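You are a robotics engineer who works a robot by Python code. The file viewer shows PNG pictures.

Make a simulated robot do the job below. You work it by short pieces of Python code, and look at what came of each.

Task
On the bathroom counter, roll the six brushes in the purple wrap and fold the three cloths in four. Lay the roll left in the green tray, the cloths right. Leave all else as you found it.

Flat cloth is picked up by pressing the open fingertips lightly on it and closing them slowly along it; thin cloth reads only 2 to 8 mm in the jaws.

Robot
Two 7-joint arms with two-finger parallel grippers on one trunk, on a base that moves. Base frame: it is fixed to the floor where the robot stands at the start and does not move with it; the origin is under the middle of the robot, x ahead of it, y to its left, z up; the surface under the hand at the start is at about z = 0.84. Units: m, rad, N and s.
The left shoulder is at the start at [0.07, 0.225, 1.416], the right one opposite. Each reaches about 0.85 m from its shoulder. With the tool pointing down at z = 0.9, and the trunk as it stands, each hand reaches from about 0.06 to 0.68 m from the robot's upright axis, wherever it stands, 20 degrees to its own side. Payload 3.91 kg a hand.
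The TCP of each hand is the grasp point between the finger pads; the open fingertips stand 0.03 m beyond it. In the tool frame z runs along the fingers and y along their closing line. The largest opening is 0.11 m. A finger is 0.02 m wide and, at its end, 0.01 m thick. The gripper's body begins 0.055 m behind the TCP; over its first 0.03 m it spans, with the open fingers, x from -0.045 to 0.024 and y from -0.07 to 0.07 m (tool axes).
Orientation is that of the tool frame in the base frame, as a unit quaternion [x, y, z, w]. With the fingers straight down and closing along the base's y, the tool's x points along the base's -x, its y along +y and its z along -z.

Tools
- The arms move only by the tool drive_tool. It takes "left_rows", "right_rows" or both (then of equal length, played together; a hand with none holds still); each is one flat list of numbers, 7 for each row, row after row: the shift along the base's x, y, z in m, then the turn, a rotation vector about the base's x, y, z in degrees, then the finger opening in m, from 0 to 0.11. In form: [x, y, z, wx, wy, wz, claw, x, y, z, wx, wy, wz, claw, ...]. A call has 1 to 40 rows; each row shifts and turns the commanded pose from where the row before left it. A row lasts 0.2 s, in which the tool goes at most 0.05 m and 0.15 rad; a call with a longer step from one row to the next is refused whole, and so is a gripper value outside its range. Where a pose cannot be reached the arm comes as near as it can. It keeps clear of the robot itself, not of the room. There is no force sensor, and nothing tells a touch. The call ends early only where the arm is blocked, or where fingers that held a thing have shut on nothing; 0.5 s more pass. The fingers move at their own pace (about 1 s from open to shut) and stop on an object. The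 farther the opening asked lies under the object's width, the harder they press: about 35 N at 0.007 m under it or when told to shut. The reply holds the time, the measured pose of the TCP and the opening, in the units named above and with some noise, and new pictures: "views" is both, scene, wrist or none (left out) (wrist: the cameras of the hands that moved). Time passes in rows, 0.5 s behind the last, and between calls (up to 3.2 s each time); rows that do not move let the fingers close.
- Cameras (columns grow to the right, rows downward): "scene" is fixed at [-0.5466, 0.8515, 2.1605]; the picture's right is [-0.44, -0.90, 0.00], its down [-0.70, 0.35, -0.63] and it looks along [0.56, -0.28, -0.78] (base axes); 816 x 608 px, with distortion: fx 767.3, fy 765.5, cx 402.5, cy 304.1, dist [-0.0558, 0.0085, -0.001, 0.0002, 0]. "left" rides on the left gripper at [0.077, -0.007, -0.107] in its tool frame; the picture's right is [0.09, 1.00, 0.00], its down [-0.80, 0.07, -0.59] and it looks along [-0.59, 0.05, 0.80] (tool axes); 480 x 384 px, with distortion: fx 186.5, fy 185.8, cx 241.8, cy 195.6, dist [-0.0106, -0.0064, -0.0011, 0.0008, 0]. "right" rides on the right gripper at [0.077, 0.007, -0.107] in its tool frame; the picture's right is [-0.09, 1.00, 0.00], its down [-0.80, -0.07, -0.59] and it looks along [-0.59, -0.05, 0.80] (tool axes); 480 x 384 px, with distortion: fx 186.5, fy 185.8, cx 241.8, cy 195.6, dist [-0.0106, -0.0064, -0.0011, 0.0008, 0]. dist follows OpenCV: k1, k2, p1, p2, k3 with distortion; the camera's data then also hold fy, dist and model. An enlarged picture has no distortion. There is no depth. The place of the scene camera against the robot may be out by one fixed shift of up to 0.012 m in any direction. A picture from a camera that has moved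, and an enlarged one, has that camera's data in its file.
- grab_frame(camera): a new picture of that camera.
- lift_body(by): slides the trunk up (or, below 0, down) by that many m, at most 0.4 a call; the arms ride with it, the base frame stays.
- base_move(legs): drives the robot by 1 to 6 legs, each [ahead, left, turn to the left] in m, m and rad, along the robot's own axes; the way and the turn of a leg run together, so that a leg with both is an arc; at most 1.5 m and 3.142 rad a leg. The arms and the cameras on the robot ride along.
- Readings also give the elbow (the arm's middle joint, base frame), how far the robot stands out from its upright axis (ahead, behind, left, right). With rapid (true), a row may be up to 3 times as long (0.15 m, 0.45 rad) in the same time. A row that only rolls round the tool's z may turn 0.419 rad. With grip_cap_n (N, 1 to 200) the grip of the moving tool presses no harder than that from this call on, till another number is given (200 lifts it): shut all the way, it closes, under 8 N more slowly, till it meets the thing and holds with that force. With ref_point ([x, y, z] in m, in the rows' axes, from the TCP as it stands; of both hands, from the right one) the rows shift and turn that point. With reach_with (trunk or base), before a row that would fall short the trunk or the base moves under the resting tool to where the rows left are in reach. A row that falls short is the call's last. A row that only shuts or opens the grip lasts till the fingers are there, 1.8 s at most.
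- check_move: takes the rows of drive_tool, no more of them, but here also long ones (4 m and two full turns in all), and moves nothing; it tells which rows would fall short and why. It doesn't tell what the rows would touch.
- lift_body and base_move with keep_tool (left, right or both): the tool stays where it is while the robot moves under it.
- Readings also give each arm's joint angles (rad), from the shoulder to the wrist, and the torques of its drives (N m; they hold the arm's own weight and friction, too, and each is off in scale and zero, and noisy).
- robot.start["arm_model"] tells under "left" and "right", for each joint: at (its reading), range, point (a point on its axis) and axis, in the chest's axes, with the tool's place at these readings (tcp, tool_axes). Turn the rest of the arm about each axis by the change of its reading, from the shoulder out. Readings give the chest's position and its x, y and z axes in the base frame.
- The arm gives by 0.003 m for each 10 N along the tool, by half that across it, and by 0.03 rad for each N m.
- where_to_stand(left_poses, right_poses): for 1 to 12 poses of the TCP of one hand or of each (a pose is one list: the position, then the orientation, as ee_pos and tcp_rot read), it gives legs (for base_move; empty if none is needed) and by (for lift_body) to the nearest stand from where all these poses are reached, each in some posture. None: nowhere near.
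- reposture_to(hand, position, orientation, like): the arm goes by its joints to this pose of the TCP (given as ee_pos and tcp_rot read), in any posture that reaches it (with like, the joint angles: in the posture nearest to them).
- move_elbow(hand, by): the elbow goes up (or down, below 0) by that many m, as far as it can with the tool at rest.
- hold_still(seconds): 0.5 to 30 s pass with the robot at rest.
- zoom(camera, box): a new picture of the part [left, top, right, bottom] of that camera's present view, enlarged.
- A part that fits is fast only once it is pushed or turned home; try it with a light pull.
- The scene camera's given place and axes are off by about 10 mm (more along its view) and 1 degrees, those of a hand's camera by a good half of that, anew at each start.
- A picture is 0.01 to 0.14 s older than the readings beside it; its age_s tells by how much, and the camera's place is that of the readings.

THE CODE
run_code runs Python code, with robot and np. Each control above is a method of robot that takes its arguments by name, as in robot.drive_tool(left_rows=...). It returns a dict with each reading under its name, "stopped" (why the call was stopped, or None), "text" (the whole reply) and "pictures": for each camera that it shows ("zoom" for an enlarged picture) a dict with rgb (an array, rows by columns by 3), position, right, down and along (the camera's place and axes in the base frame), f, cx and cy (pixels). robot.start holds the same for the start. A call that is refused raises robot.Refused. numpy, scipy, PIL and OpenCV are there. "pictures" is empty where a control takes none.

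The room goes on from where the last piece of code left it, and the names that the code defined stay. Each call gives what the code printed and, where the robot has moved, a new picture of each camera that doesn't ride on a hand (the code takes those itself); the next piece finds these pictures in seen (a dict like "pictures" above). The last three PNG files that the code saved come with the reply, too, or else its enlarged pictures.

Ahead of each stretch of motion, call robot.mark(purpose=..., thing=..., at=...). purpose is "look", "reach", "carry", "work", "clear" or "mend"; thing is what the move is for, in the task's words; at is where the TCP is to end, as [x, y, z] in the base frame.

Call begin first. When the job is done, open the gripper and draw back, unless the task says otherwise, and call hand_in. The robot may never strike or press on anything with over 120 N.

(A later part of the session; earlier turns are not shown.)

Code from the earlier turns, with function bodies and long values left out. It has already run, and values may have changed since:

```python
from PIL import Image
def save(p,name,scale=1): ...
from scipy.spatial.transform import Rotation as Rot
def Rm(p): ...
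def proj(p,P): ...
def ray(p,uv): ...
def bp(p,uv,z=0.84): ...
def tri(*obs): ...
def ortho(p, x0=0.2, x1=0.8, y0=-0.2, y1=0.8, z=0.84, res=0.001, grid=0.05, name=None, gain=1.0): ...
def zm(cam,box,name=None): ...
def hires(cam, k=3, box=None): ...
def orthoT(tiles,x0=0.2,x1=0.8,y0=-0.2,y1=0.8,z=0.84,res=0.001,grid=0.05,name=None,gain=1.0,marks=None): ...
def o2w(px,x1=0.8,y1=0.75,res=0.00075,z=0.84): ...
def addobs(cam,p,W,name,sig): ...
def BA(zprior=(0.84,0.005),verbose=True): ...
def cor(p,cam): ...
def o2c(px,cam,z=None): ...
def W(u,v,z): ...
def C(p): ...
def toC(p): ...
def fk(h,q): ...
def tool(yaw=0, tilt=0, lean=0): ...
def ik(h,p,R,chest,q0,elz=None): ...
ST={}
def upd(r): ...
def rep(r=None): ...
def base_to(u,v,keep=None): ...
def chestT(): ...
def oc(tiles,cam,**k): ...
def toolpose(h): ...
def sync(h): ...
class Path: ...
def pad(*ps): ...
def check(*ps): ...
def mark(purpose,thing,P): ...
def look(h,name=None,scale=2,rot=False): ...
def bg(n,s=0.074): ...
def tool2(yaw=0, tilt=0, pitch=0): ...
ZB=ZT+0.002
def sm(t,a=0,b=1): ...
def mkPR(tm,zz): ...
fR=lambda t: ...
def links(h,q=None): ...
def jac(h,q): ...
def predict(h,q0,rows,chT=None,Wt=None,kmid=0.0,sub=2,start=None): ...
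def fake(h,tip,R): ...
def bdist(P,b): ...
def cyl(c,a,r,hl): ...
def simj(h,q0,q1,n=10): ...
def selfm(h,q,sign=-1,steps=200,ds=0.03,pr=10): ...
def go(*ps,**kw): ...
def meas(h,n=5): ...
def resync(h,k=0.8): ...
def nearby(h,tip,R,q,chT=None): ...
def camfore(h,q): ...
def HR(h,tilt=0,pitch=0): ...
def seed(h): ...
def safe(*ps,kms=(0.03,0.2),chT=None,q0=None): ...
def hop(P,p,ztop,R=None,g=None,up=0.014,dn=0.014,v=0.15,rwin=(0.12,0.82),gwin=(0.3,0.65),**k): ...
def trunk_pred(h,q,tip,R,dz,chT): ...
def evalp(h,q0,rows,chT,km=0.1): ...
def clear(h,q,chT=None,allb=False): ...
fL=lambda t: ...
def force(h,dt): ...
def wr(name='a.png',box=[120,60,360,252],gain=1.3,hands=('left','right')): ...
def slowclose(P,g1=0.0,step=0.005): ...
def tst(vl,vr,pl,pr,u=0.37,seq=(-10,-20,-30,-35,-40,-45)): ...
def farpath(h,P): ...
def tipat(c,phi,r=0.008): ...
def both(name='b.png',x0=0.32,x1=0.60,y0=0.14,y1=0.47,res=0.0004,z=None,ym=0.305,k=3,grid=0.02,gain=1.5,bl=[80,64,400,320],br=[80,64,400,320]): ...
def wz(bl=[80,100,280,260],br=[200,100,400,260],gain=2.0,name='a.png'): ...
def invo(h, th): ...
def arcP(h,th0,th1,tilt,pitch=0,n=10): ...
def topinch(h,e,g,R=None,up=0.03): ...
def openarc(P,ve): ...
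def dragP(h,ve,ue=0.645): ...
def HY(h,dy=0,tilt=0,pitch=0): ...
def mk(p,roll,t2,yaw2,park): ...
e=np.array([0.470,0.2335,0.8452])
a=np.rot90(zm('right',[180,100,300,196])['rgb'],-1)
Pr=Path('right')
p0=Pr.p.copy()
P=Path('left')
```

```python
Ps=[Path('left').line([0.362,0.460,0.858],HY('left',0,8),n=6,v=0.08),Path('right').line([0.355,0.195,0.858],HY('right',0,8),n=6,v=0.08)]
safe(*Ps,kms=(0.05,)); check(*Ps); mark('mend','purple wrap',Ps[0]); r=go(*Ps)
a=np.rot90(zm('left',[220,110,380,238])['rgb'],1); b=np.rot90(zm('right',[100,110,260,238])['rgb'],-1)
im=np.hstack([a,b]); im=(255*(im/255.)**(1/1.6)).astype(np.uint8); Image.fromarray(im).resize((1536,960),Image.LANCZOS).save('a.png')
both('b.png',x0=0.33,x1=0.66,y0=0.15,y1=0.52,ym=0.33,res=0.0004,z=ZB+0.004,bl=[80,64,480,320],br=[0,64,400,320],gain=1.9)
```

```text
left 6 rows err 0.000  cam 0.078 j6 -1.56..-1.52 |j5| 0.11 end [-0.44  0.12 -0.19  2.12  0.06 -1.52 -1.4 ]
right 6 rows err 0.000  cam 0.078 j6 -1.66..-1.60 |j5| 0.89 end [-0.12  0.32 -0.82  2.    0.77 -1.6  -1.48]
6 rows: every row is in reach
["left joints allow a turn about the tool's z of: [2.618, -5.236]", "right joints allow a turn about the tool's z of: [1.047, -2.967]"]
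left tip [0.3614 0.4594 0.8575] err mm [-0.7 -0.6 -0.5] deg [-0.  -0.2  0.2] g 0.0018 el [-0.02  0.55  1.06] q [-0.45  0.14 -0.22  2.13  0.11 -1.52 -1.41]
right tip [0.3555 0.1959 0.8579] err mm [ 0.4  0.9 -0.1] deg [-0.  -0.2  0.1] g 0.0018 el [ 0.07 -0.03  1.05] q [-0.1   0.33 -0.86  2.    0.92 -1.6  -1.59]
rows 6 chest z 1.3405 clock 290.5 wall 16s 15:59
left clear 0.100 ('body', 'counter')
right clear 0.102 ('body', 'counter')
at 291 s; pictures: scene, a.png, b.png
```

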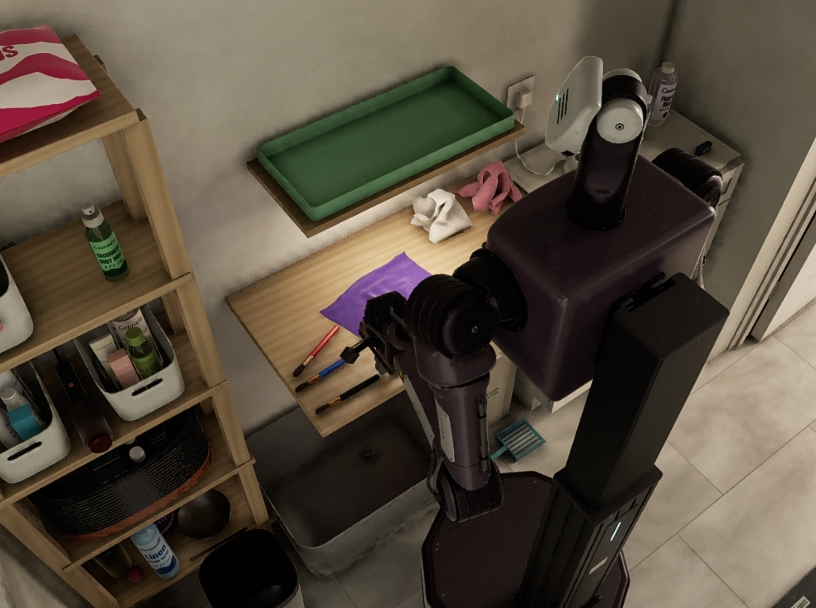

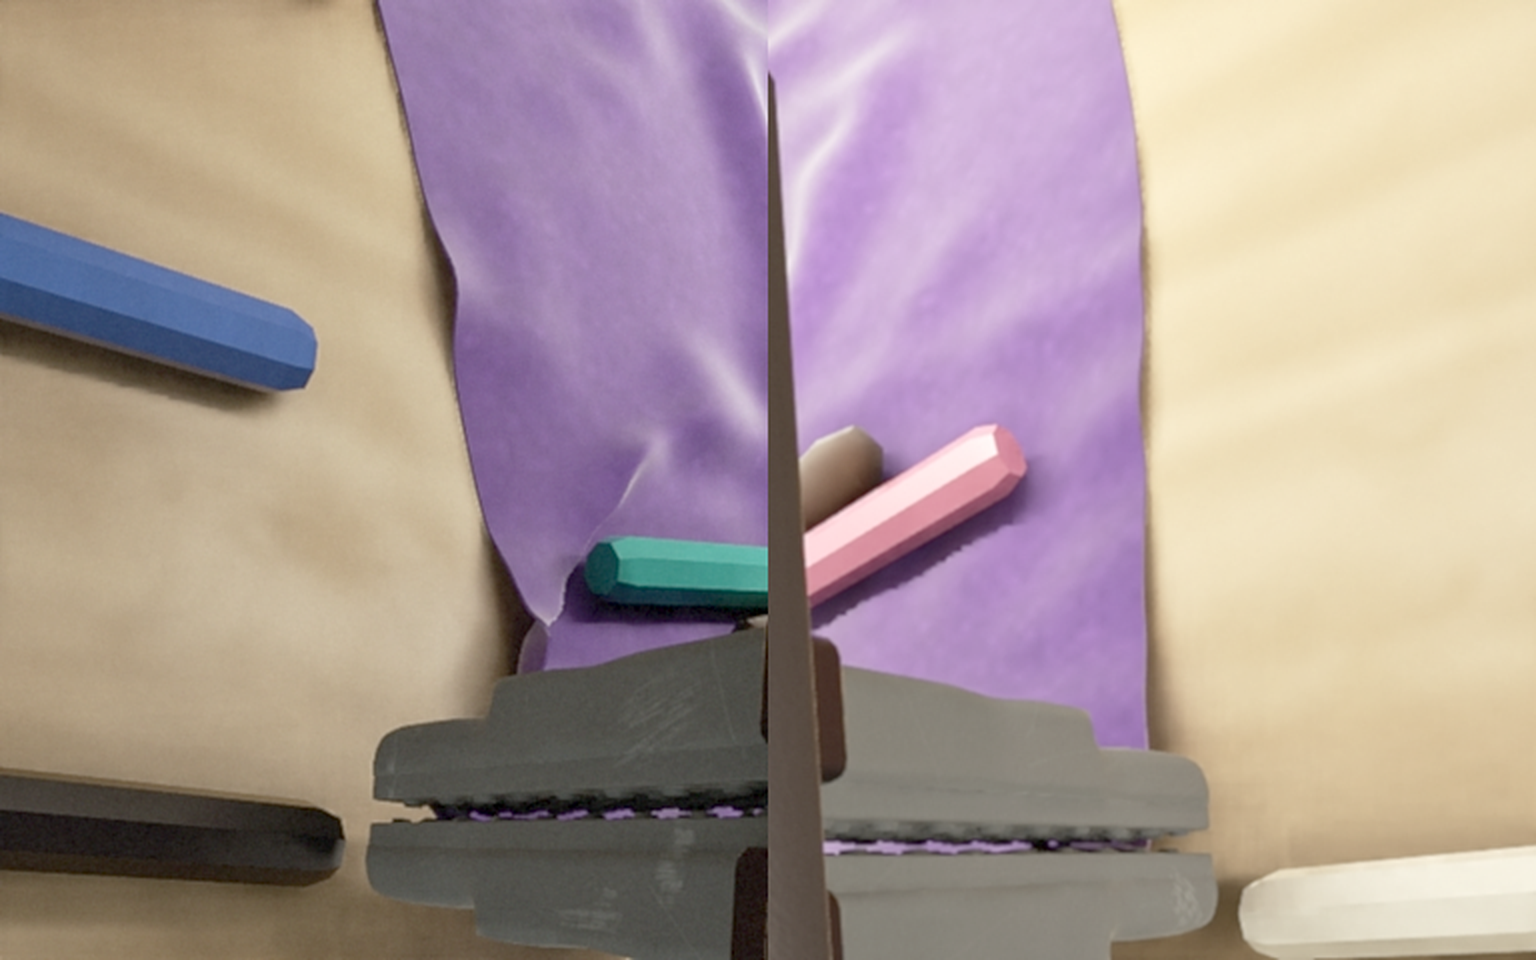

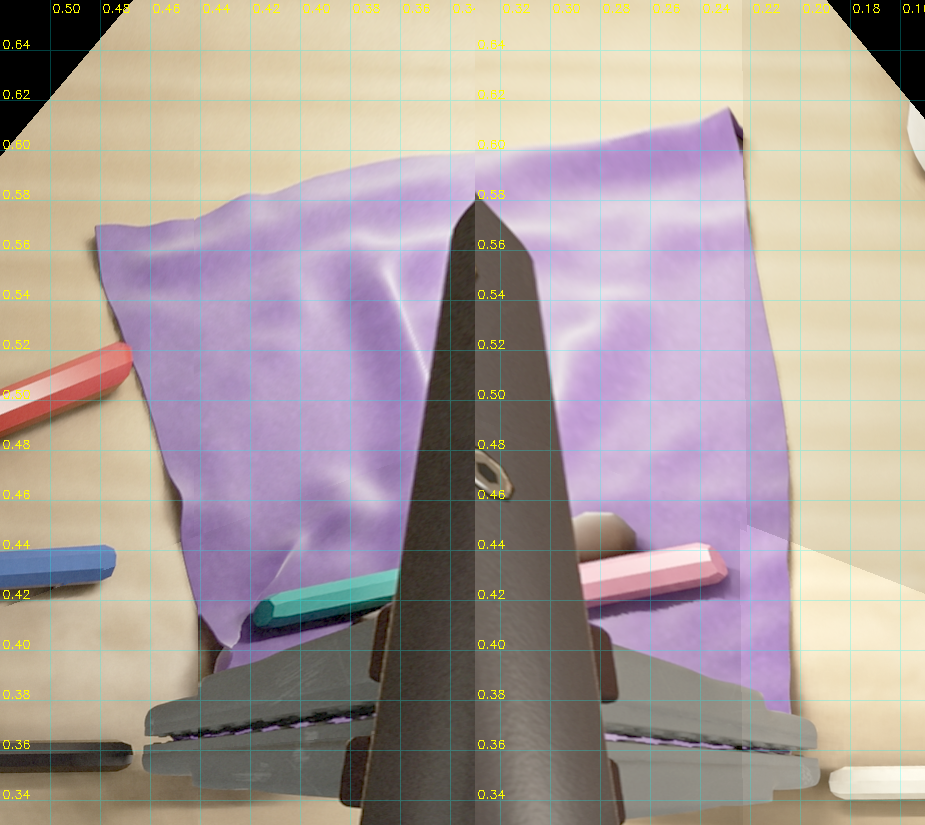

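```python
def mkpin(e,R):
    Pr=Path('right'); Pr.grip(0.024); p0=Pr.p.copy(); e=np.array(e)
    Pr.bez([p0+[-0.005,0,0.04],[0.40,0.28,0.895],e+[-0.02,-0.03,0.035],e+[0,0,0.006]],R,0.0,v=0.16,rwin=(0.1,0.9),gwin=(0.3,0.7)); Pr.line(e,n=2); return Pr
for e,R,nm in (([0.51,0.43,0.842],HY('right',0,10,12),'t10p12'),([0.51,0.43,0.842],HY('right',0,15,22),'t15p22'),([0.53,0.435,0.842],HY('right',0,20,20),'t20p20'),([0.51,0.43,0.842],Rot.from_euler('z',40,degrees=True)*HY('right',0,25,0),'y40t25'),([0.53,0.435,0.842],Rot.from_euler('z',45,degrees=True)*HY('right',0,35,0),'y45t35')):
    Pr=mkpin(e,R); print(nm); safe(Pr); check(Pr)
```

```text
t10p12
right 14 rows err 0.000 shel 0.043(j6,r10) cam 0.078 j6 -1.68..-1.28 |j5| 0.90 end [ 0.3  -0.36 -0.6   1.1   0.17 -1.28 -1.1 ]
right 14 rows err 0.000 shel 0.037(j6,r10) cam 0.070 j6 -1.66..-1.29 |j5| 0.81 end [ 0.35 -0.3  -0.63  1.1  -0.11 -1.29 -0.8 ]
14 rows: every row is in reach
t15p22
right 14 rows err 0.000 shel 0.056(j6,r9) coun 0.052(body,r14) cam 0.078 j6 -1.66..-1.14 |j5| 0.90 end [ 0.15 -0.36 -0.46  1.24  0.04 -1.14 -1.2 ]
right 14 rows err 0.000 shel 0.058(j6,r9) coun 0.052(body,r14) cam 0.076 j6 -1.64..-1.13 |j5| 0.81 end [ 0.22 -0.25 -0.53  1.23 -0.22 -1.13 -0.85]
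14 rows: every row is in reach
t20p20
right 15 rows err 0.000 shel 0.060(j6,r10) coun 0.046(body,r15) cam 0.079 j6 -1.65..-1.05 |j5| 0.90 end [ 0.19 -0.36 -0.51  1.18  0.15 -1.05 -1.26]
right 15 rows err 0.000 shel 0.054(j6,r10) coun 0.046(body,r15) cam 0.076 j6 -1.64..-1.05 |j5| 0.81 end [ 0.31 -0.19 -0.67  1.18 -0.21 -1.05 -0.73]
15 rows: every row is in reach
y40t25
right 14 rows err 0.000 coun 0.050(body,r14) cam 0.078 j6 -1.66..-1.12 |j5| 0.90 end [ 0.2  -0.27 -0.67  1.24  0.18 -1.12 -1.76]
right 14 rows err 0.000 shel 0.054(j6,r10) coun 0.050(body,r14) cam 0.076 j6 -1.64..-1.10 |j5| 0.81 end [ 0.38 -0.1  -0.84  1.23 -0.32 -1.1  -1.08]
14 rows: every row is in reach
y45t35
right 15 rows err 0.000 coun 0.032(body,r15) cam 0.078 j6 -1.65..-0.92 |j5| 0.90 end [ 0.15 -0.26 -0.56  1.25  0.01 -0.92 -1.81]
right 15 rows err 0.000 coun 0.032(body,r15) cam 0.076 j6 -1.64..-0.85 |j5| 0.81 end [ 0.43  0.   -0.93  1.24 -0.35 -0.85 -1.03]
15 rows: every row is in reach
at 291 s; pictures: scene
```

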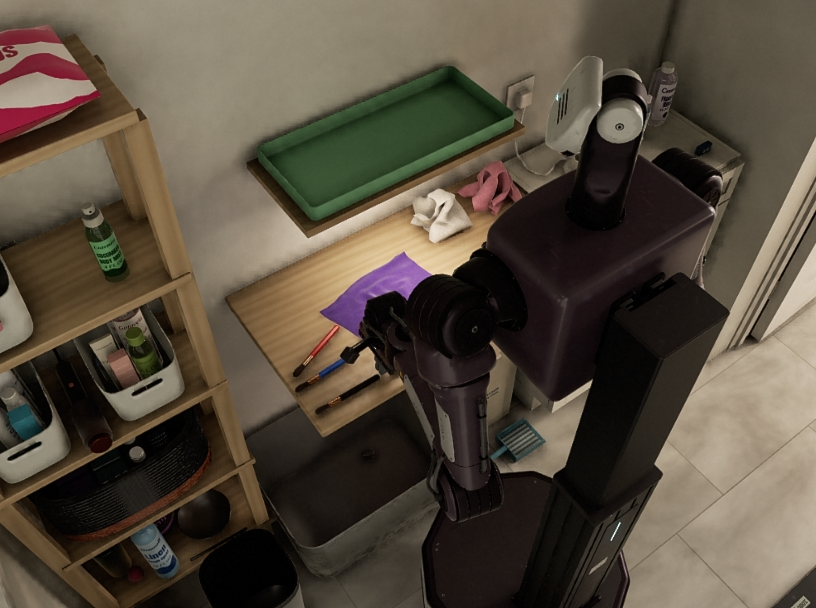

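```python
Pr=mkpin([0.53,0.44,0.8445],HY('right',0,15,22)); safe(Pr); r0=check(Pr)
if 'every row' in r0['text']:
    mark('mend','purple wrap',Pr); r=go(Pr,grip_cap_n=200)
    tl=np.array(ST['left_joint torques'])
    P=Path('left').by([-0.04,-0.012,-0.002],n=6,v=0.05); r0=check(P)
    if 'every row' in r0['text']:
        r=go(P); print(force('left',np.array(ST['left_joint torques'])-tl))
    a=np.rot90(zm('left',[220,90,380,218])['rgb'],1); Image.fromarray((255*(a/255.)**(1/1.6)).astype(np.uint8)).resize((768,960),Image.LANCZOS).save('a.png')
    oc(hires('left',3,[160,64,480,320]),'left',name='b.png',x0=0.30,x1=0.62,y0=0.33,y1=0.52,res=0.0004,z=ZB+0.004,grid=0.02,gain=1.9)
```

```text
right 15 rows err 0.000 shel 0.050(j6,r10) coun 0.054(body,r15) cam 0.078 j6 -1.65..-1.12 |j5| 0.90 end [ 0.25 -0.36 -0.45  1.14 -0.03 -1.12 -1.11]
right 15 rows err 0.000 shel 0.048(j6,r10) coun 0.054(body,r15) cam 0.076 j6 -1.64..-1.10 |j5| 0.81 end [ 0.31 -0.28 -0.52  1.13 -0.25 -1.1  -0.82]
15 rows: every row is in reach
["right joints allow a turn about the tool's z of: [0.0, -4.538]"]
right tip [0.5304 0.4408 0.8467] err mm [0.3 0.7 2.1] deg [ 0.1 -0.4  0.2] g 0.0 el [0.23 0.11 1.08] q [ 0.46 -0.13 -0.72  1.11 -0.6  -0.99 -0.28]
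rows 15 chest z 1.3407 clock 296.2 wall 34s 16:01
right clear 0.041 ('j5', 'shelf')
6 rows: every row is in reach
["left joints allow a turn about the tool's z of: [2.793, -5.236]"]
left tip [0.3217 0.4481 0.8559] err mm [-0.4  0.1 -0.1] deg [ 0.  -0.3  0.2] g 0.0018 el [-0.05  0.58  1.08] q [-0.56  0.26 -0.31  2.21  0.14 -1.47 -1.3 ]
rows 6 chest z 1.3406 clock 297.8 wall 13s 16:01
left clear 0.102 ('body', 'counter')
[-7.1  0.7  2.7]
at 298 s; pictures: scene, a.png, b.png
```

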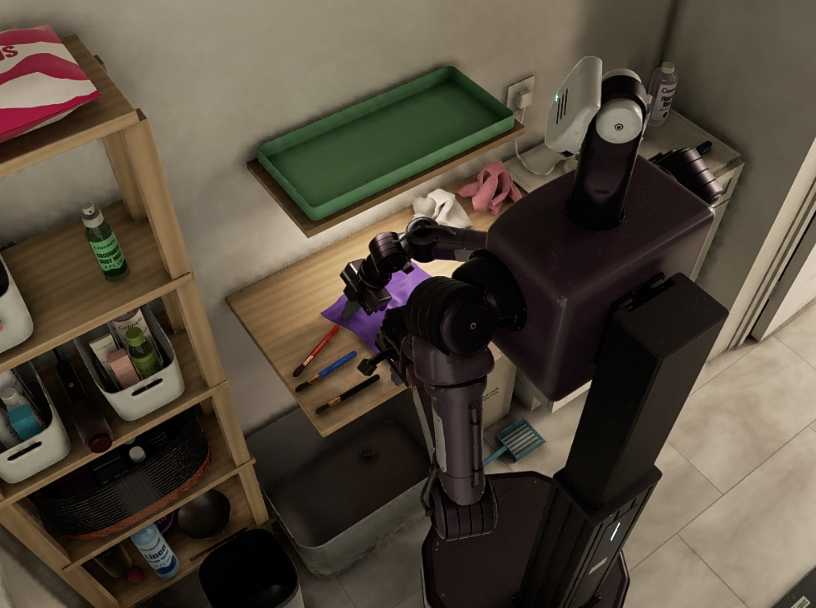

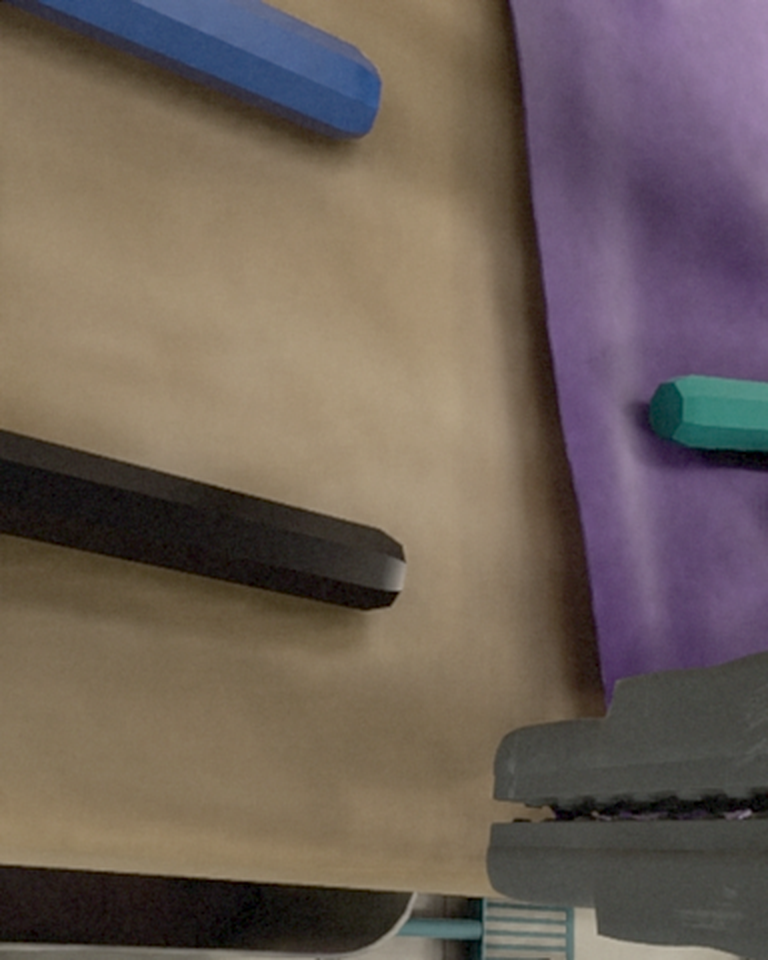

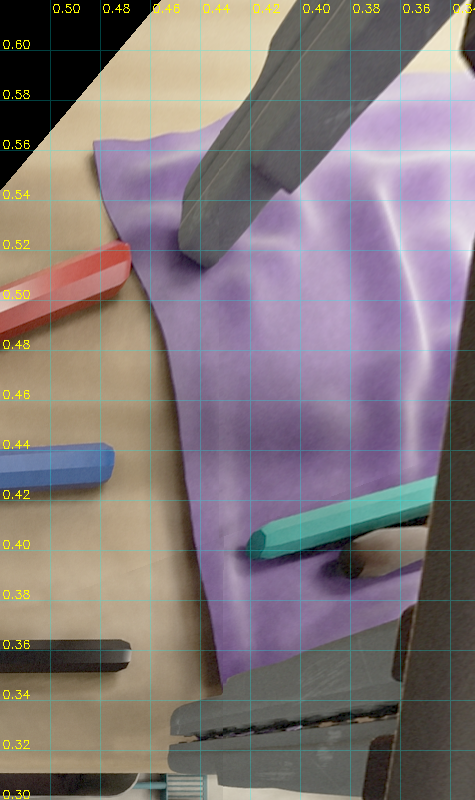

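```python
Pr=Path('right'); Pr.line([0.588,0.423,0.8449],HY('right',0,17,20),n=8,v=0.06)
P=Path('left'); P.hold(2); P.line([0.366,0.452,0.849],HY('left',0,6),n=6,v=0.06)
safe(P,Pr); r0=check(P,Pr)
if 'every row' in r0['text']:
    mark('mend','purple wrap',Pr); r=go(P,Pr)
    oc(hires('left',3,[160,64,480,320]),'left',name='b.png',x0=0.30,x1=0.66,y0=0.30,y1=0.52,res=0.0004,z=ZB+0.004,grid=0.02,gain=1.9)
    zm('scene',[300,230,450,350],'c.png')
```

```text
left 8 rows err 0.000  cam 0.077 j6 -1.55..-1.47 |j5| 0.12 end [-0.4   0.11 -0.21  2.06  0.05 -1.55 -1.38]
left 8 rows err 0.000  cam 0.074 j6 -1.55..-1.47 |j5| 0.13 end [-0.4   0.09 -0.16  2.06 -0.13 -1.55 -1.25]
right 8 rows err 0.000 shel 0.029(j5,r8) coun 0.053(body,r8) cam 0.080 j6 -0.97..-0.90 |j5| 0.60 end [ 0.63 -0.17 -0.7   0.85 -0.57 -0.9  -0.34]
right 8 rows err 0.000 shel 0.026(j5,r8) coun 0.053(body,r8) cam 0.080 j6 -0.97..-0.87 |j5| 0.62 end [ 0.66 -0.16 -0.75  0.84 -0.61 -0.87 -0.27]
8 rows: every row is in reach
["left joints allow a turn about the tool's z of: [2.618, -5.236]", "right joints allow a turn about the tool's z of: [0.175, -4.538]"]
left tip [0.3664 0.4526 0.8484] err mm [ 0.3  0.7 -0.6] deg [-0.2 -0.2  0.1] g 0.0015 el [-0.01  0.54  1.06] q [-0.41  0.13 -0.23  2.08  0.09 -1.54 -1.39]
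right tip [0.5881 0.4246 0.8468] err mm [0.1 1.4 1.8] deg [0.3 0.1 0.1] g 0.0 el [0.27 0.12 1.11] q [ 0.61 -0.16 -0.69  0.9  -0.58 -0.92 -0.35]
rows 8 chest z 1.3405 clock 299.8 wall 16s 16:02
left clear 0.091 ('body', 'counter')
right clear 0.028 ('j5', 'shelf')
at 300 s; pictures: scene, b.png, c.png
```

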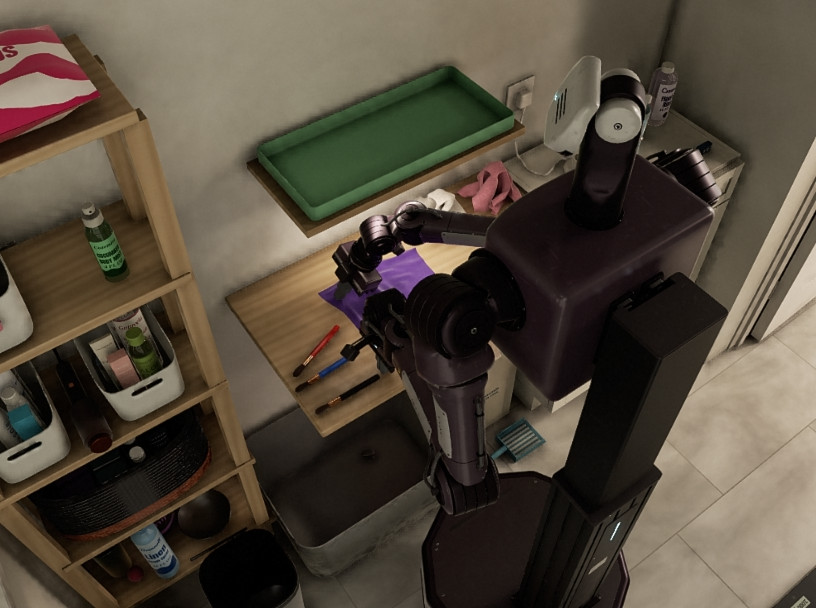

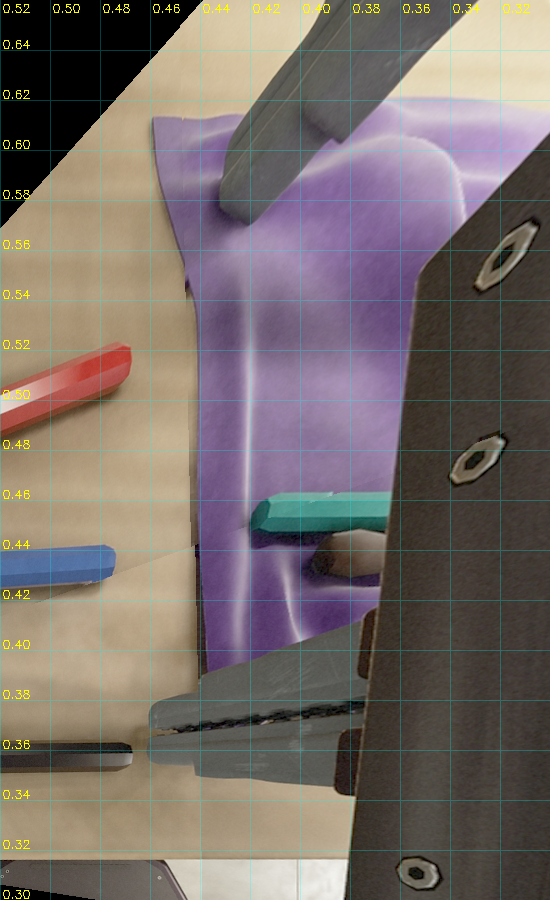

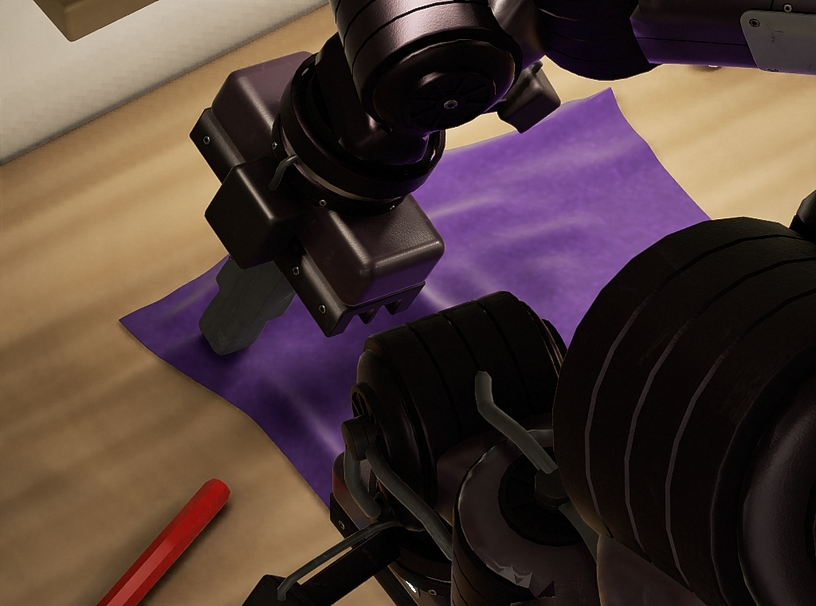

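```python
Pr=Path('right'); p0=Pr.p.copy(); Pr.bez([p0+[-0.008,-0.008,0.022],[0.52,0.34,0.878],[0.47,0.25,0.895],[0.445,0.215,0.895]],HY('right',0,20,0),0.06,v=0.16,rwin=(0.2,1),gwin=(0.4,0.9))
P=Path('left'); P.grip(0.02); p0=P.p.copy(); P.bez([p0+[-0.018,-0.002,-0.002],p0+[-0.02,-0.004,0.03],[0.38,0.445,0.895],[0.43,0.44,0.895]],HY('left',0,16),0.06,n=len(Pr.rows)+1,v=0.12,rwin=(0.3,1),gwin=(0.6,1))
safe(P,Pr); r0=check(P,Pr)
if 'every row' in r0['text']:
    mark('clear','purple wrap',Pr); r=go(P,Pr,grip_cap_n=200)
    both('b.png',x0=0.32,x1=0.66,y0=0.15,y1=0.52,ym=0.33,res=0.0004,z=ZB+0.002,bl=[0,64,480,320],br=[0,64,480,320],gain=1.9)
    wr(box=[0,40,480,344],gain=1.6)
```

```text
left 12 rows err 0.000  cam 0.076 j6 -1.56..-1.52 |j5| 0.08 end [-0.27  0.16 -0.27  2.09  0.04 -1.52 -1.29]
left 12 rows err 0.000  cam 0.072 j6 -1.56..-1.52 |j5| 0.15 end [-0.27  0.14 -0.21  2.09 -0.15 -1.52 -1.15]
right 10 rows err 0.000 shel 0.014(j5,r3) cam 0.059 j6 -1.51..-0.95 |j5| 0.92 end [ 0.05  0.22 -0.5   1.91 -0.91 -1.51 -0.13]
right 10 rows err 0.000 shel 0.012(j5,r3) cam 0.059 j6 -1.51..-0.94 |j5| 0.95 end [ 0.04  0.23 -0.5   1.91 -0.87 -1.51 -0.16]
12 rows: every row is in reach
["left joints allow a turn about the tool's z of: [2.793, -5.236]", "right joints allow a turn about the tool's z of: [5.061, -3.316]"]
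left tip [0.4295 0.4394 0.8949] err mm [-0.4 -0.6 -0. ] deg [-0.   0.2  0.2] g 0.0594 el [0.03 0.56 1.05] q [-0.27  0.18 -0.29  2.1   0.08 -1.52 -1.3 ]
right tip [0.4456 0.2151 0.8947] err mm [ 0.7  0.  -0.3] deg [0.1 0.2 0.2] g 0.0603 el [0.12 0.   1.05] q [ 0.04  0.22 -0.48  1.92 -0.93 -1.51 -0.13]
rows 12 chest z 1.3406 clock 302.7 wall 12s 16:02
left clear 0.086 ('j6', 'shelf')
right clear 0.085 ('j6', 'shelf')
at 303 s; pictures: scene, b.png, a.png
```

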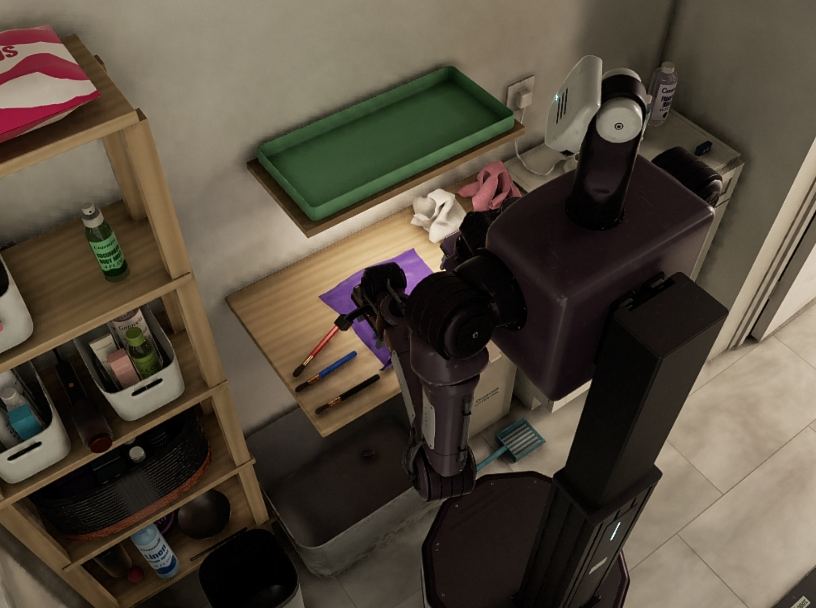

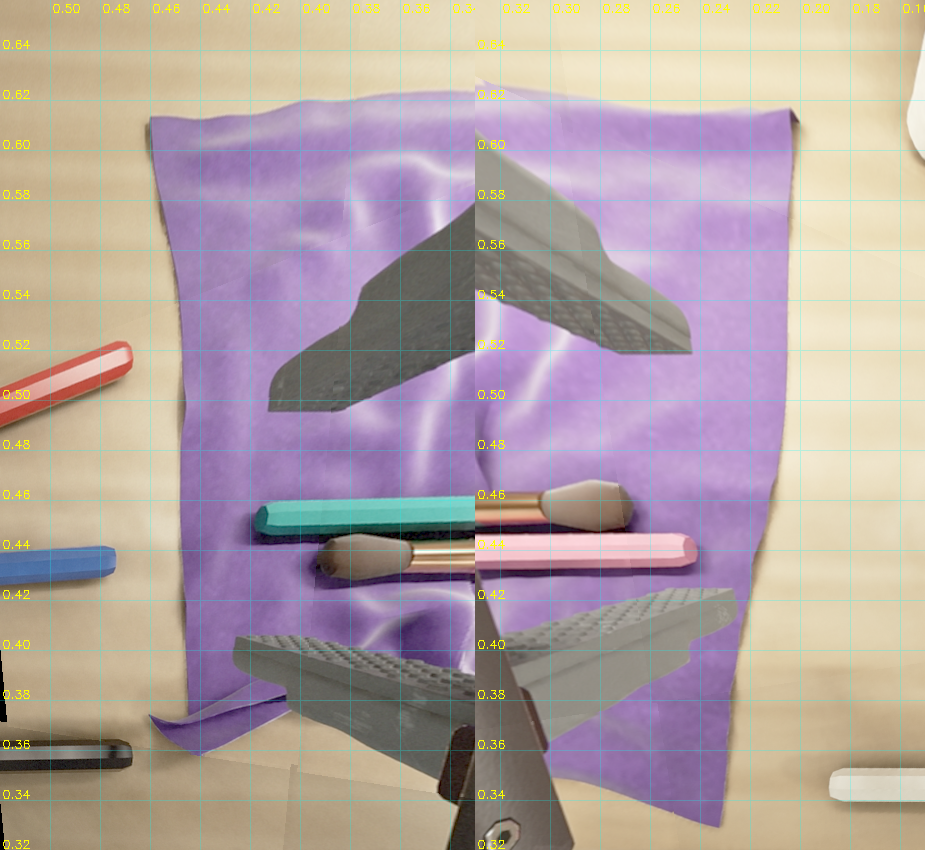

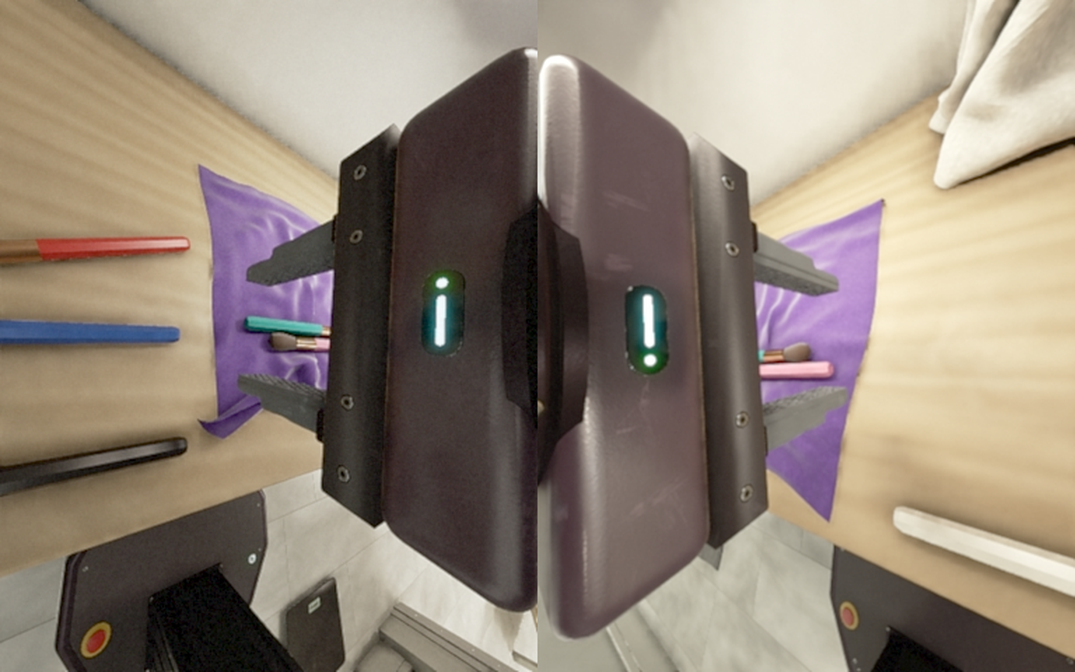

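```python
def gate(*Ps,minc=0.015,kms=(0.03,0.2)):
    ok=True
    for P in Ps:
        if not P.rows: continue
        for km in kms:
            Q,s=evalp(P.h,ST[P.h+'_joint angles'],P.rows,chestT(),km); cT=chestT()
            cl=[clear(P.h,q,cT,True) for q in Q]; m=min(c[b][0] for c in cl for b in c)
            print(P.h,len(Q),s,'end',np.round(Q[-1],2))
            if m<minc: ok=False
    r0=check(*Ps); ok=ok and 'every row' in r0['text']
    if not ok: print('GATE CLOSED')
    return ok
Ps=[Path('left').line([0.405,0.415,0.885],HY('left',0,10),0.11,n=4,v=0.12),Path('right').line([0.405,0.262,0.885],HY('right',0,10),0.11,n=4,v=0.12)]
if gate(*Ps):
    mark('mend','purple wrap',Ps[0]); r=go(*Ps)
    both('b.png',x0=0.32,x1=0.53,y0=0.19,y1=0.48,ym=0.34,res=0.00025,z=ZB+0.003,k=4,bl=[120,48,360,240],br=[120,48,360,240],gain=1.7)
    wr(box=[120,80,360,272],gain=1.5)
```

```text
left 4 err 0.000  cam 0.072 j6 -1.61..-1.53 |j5| 0.07 end [-0.25  0.17 -0.35  2.06  0.07 -1.61 -1.25]
left 4 err 0.000  cam 0.070 j6 -1.61..-1.53 |j5| 0.04 end [-0.25  0.15 -0.32  2.06 -0.02 -1.61 -1.19]
right 4 err 0.000  cam 0.045 j6 -1.70..-1.55 |j5| 0.92 end [-0.03 -0.01 -0.46  1.83 -0.88 -1.7  -0.25]
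right 4 err 0.000  cam 0.047 j6 -1.68..-1.55 |j5| 0.87 end [-0.03  0.04 -0.52  1.85 -0.68 -1.68 -0.39]
4 rows: every row is in reach
["left joints allow a turn about the tool's z of: [2.618, -5.061]", "right joints allow a turn about the tool's z of: [0.0, -1.571]"]
left tip [0.4052 0.4158 0.8845] err mm [-0.   0.8 -0.5] deg [ 0.1 -0.4  0.2] g 0.1096 el [0.04 0.56 1.05] q [-0.25  0.19 -0.38  2.07  0.09 -1.61 -1.24]
right tip [0.4057 0.263  0.8845] err mm [ 0.5  1.  -0.5] deg [ 0.1 -0.3 -0.1] g 0.1096 el [0.09 0.06 1.04] q [-0.04  0.03 -0.5   1.86 -0.74 -1.68 -0.34]
rows 4 chest z 1.3407 clock 304.3 wall 2s 16:03
left clear 0.090 ('j6', 'shelf')
right clear 0.084 ('j6', 'shelf')
at 304 s; pictures: scene, b.png, a.png
```

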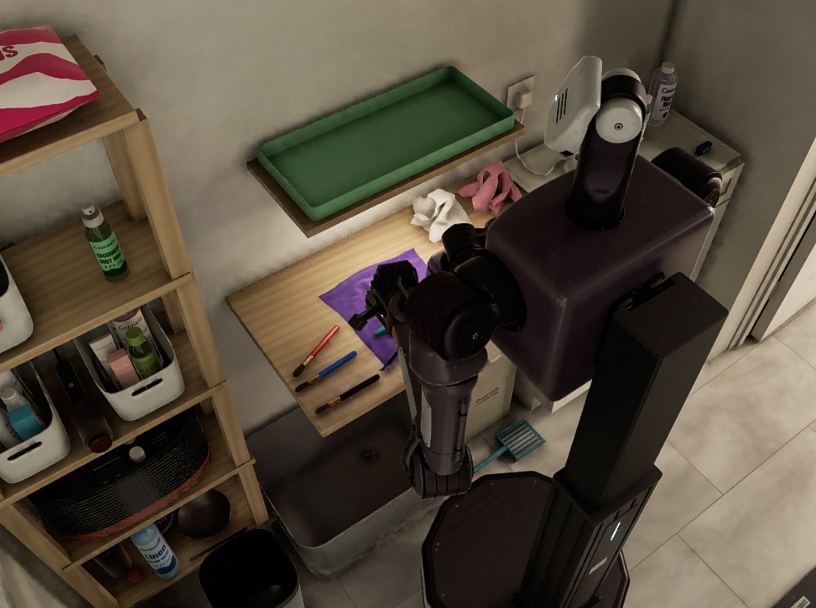

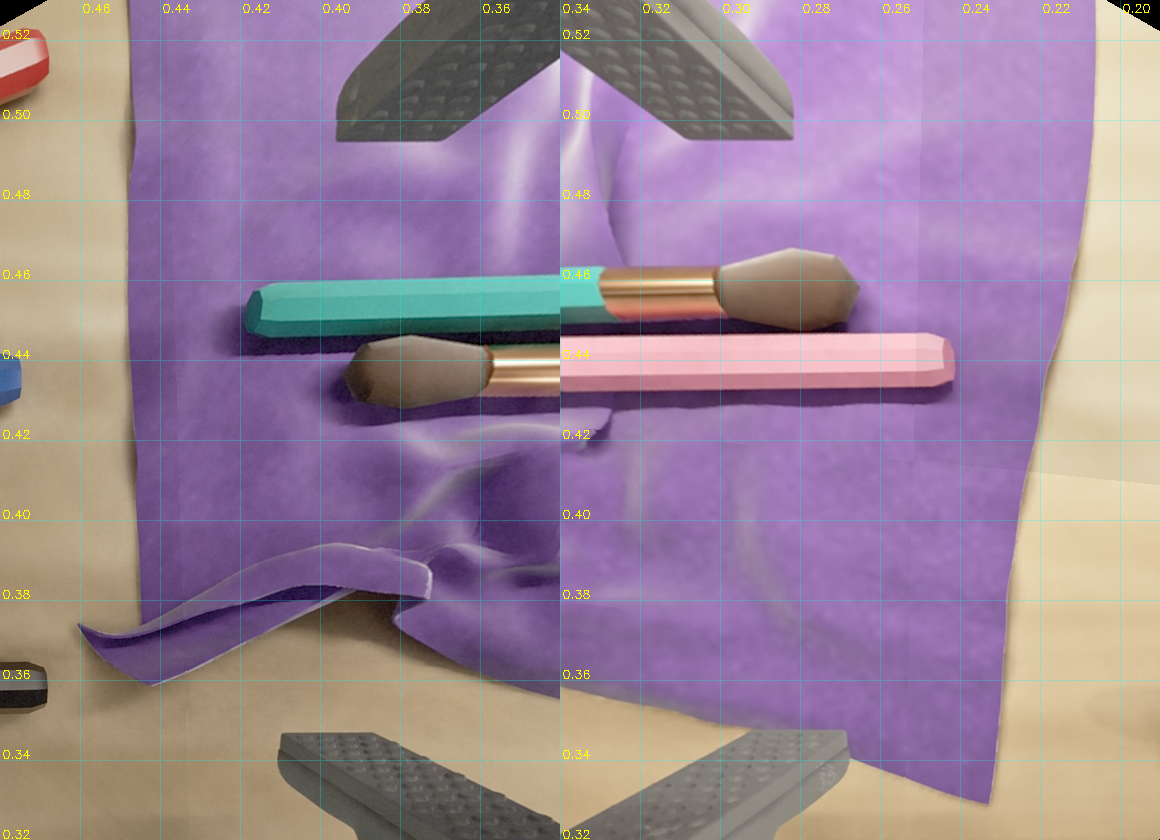

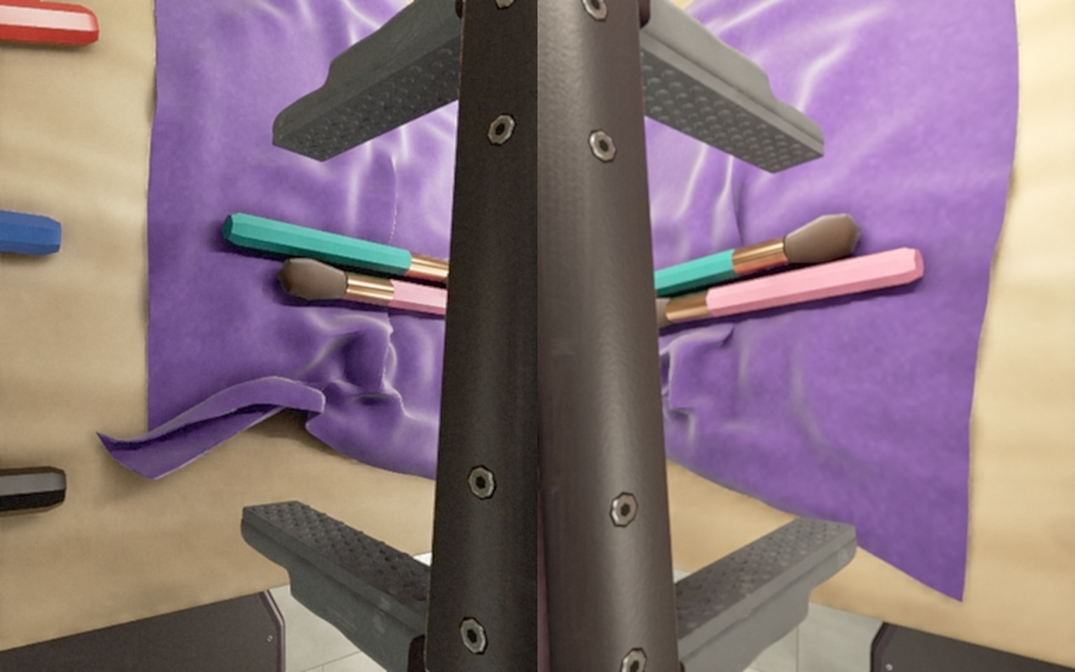

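```python
Ps=[]
for h,v0,v1 in (('left',0.432,0.455),('right',0.243,0.217)):
    P=Path(h); e=np.array([0.402,v0,0.8405]); R=HY(h,0,10)
    P.bez([[0.404,(P.p[1]+v0)/2,0.885],e+[0,0,0.03],e+[0,0,0.006]],R,0.0,n=8,v=0.1,gwin=(0,0.55)); P.line(e,n=2); P.line([0.402,v1,0.8405],n=6,v=0.04); Ps.append(P)
if gate(*Ps):
    mark('mend','purple wrap',Ps[0]); r=go(*Ps,grip_cap_n=200)
    both('b.png',x0=0.32,x1=0.64,y0=0.17,y1=0.50,ym=0.335,res=0.0004,z=ZB+0.003,bl=[80,64,480,320],br=[0,64,400,320],gain=1.7)
    wr(box=[100,60,380,284],gain=1.5)
```

```text
left 16 err 0.000  cam 0.073 j6 -1.61..-1.47 |j5| 0.08 end [-0.33  0.1  -0.18  1.98 -0.05 -1.47 -1.31]
left 16 err 0.000  cam 0.072 j6 -1.61..-1.47 |j5| 0.34 end [-0.32  0.1  -0.12  1.98 -0.34 -1.47 -1.07]
right 16 err 0.000  cam 0.047 j6 -1.69..-1.52 |j5| 0.73 end [-0.08  0.17 -0.48  1.83 -0.66 -1.52 -0.42]
right 16 err 0.000  cam 0.048 j6 -1.68..-1.52 |j5| 0.68 end [-0.1   0.19 -0.53  1.85 -0.39 -1.52 -0.63]
16 rows: every row is in reach
["left joints allow a turn about the tool's z of: [2.967, -5.76]", "right joints allow a turn about the tool's z of: [5.236, -3.316]"]
left tip [0.4016 0.4533 0.8428] err mm [-0.5 -1.5  2.3] deg [-0.4 -0.2  0.1] g 0.0 el [0.01 0.54 1.05] q [-0.34  0.11 -0.2   2.    0.03 -1.47 -1.36]
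right tip [0.4026 0.2195 0.8429] err mm [0.5 2.3 2.4] deg [ 0.3 -0.2  0. ] g 0.0 el [0.08 0.02 1.04] q [-0.07  0.16 -0.46  1.83 -0.76 -1.52 -0.34]
rows 16 chest z 1.3407 clock 308.0 wall 21s 17:45
left clear 0.076 ('body', 'counter')
right clear 0.075 ('body', 'counter')
at 308 s; pictures: scene, b.png, a.png
```

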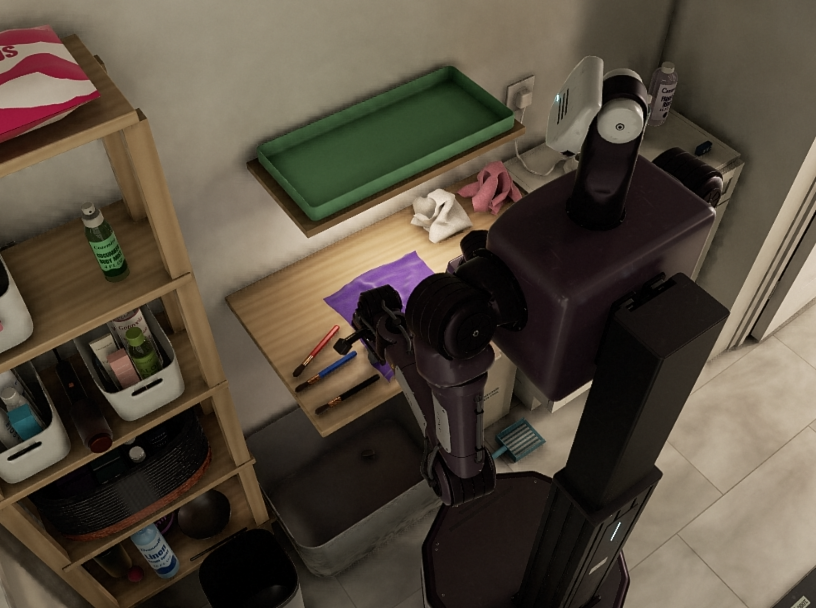

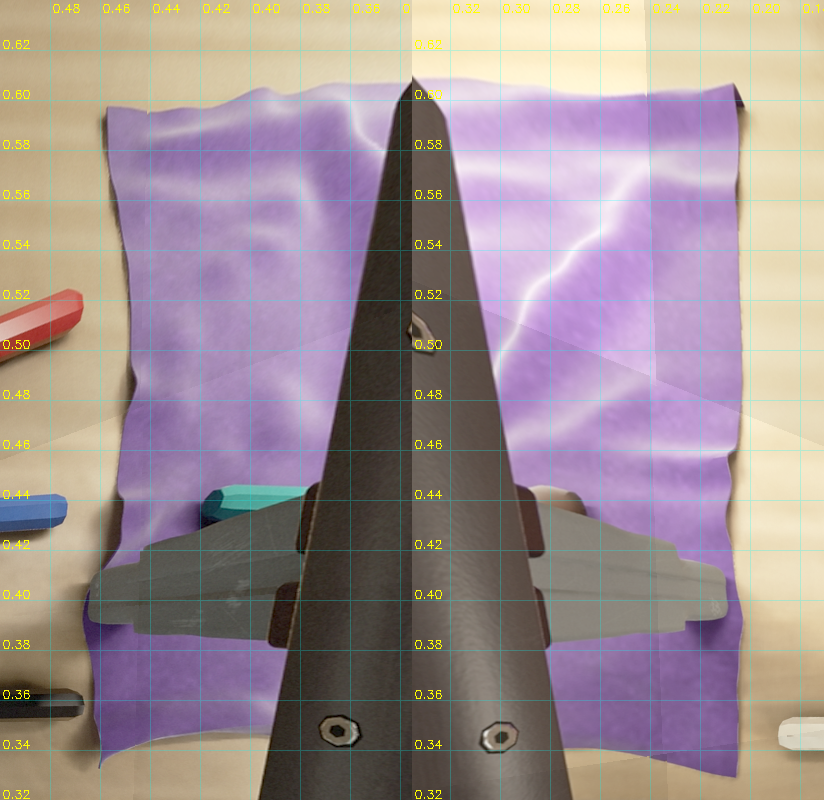

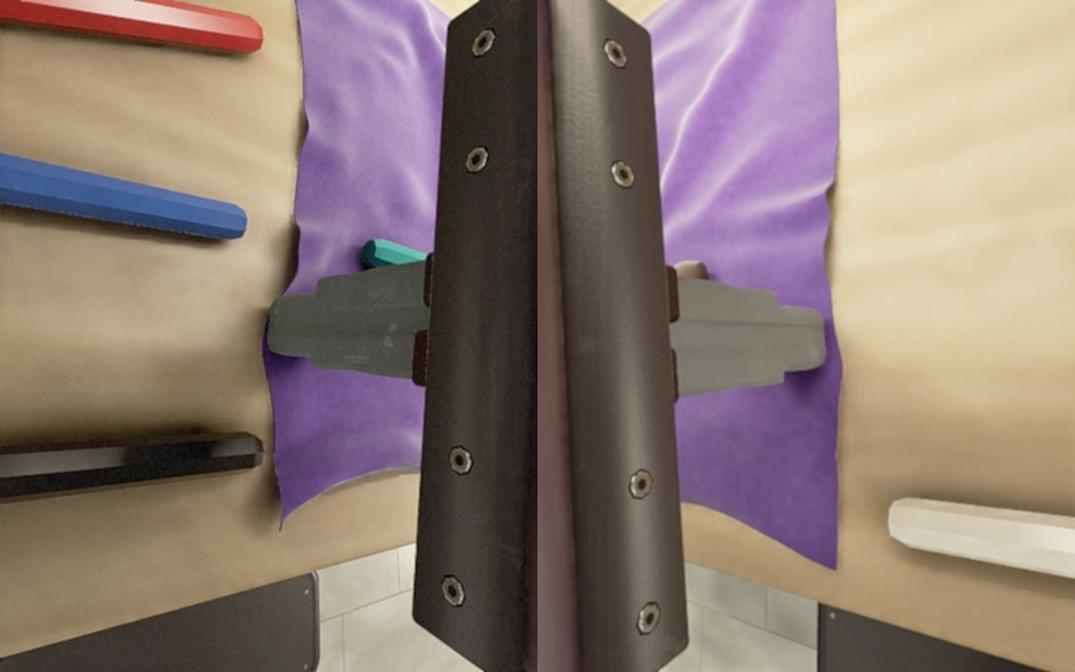

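```python
Ps=[]
for h,v1 in (('left',0.425),('right',0.245)):
    P=Path(h); p0=P.p.copy(); P.bez([p0+[0,0,0.03],[0.43,(p0[1]+v1)/2,0.89],[0.46,v1,0.89]],HY(h,0,20),0.11,n=7,v=0.12,gwin=(0.3,0.9),rwin=(0.2,1)); Ps.append(P)
if gate(*Ps):
    mark('mend','purple wrap',Ps[0]); r=go(*Ps)
    both('b.png',x0=0.32,x1=0.64,y0=0.17,y1=0.50,ym=0.335,res=0.0003,z=ZB+0.003,bl=[0,0,480,256],br=[0,0,480,256],gain=1.7)
    wr(box=[40,20,440,340],gain=1.5)
```

```text
left 7 err 0.000  cam 0.077 j6 -1.52..-1.44 |j5| 0.03 end [-0.19  0.2  -0.33  2.    0.03 -1.44 -1.22]
left 7 err 0.000  cam 0.073 j6 -1.52..-1.44 |j5| 0.15 end [-0.18  0.2  -0.29  2.   -0.15 -1.44 -1.06]
right 7 err 0.000  cam 0.054 j6 -1.58..-1.51 |j5| 0.76 end [ 0.13  0.21 -0.63  1.82 -0.65 -1.51 -0.27]
right 7 err 0.000  cam 0.054 j6 -1.58..-1.51 |j5| 0.72 end [ 0.11  0.22 -0.66  1.84 -0.47 -1.51 -0.42]
7 rows: every row is in reach
["left joints allow a turn about the tool's z of: [3.84, -2.793]", "right joints allow a turn about the tool's z of: [5.061, -3.491]"]
left tip [0.459  0.4257 0.8897] err mm [-0.9  0.6 -0.3] deg [0.1 0.2 0.2] g 0.11 el [0.05 0.57 1.05] q [-0.19  0.22 -0.36  2.02  0.07 -1.44 -1.22]
right tip [0.4607 0.2451 0.8899] err mm [ 0.7  0.1 -0.1] deg [-0.1 -0.2  0.3] g 0.1098 el [0.14 0.   1.05] q [ 0.12  0.22 -0.62  1.84 -0.7  -1.5  -0.23]
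rows 7 chest z 1.3407 clock 309.9 wall 13s 17:46
left clear 0.073 ('j6', 'shelf')
right clear 0.071 ('j6', 'shelf')
at 310 s; pictures: scene, b.png, a.png
```

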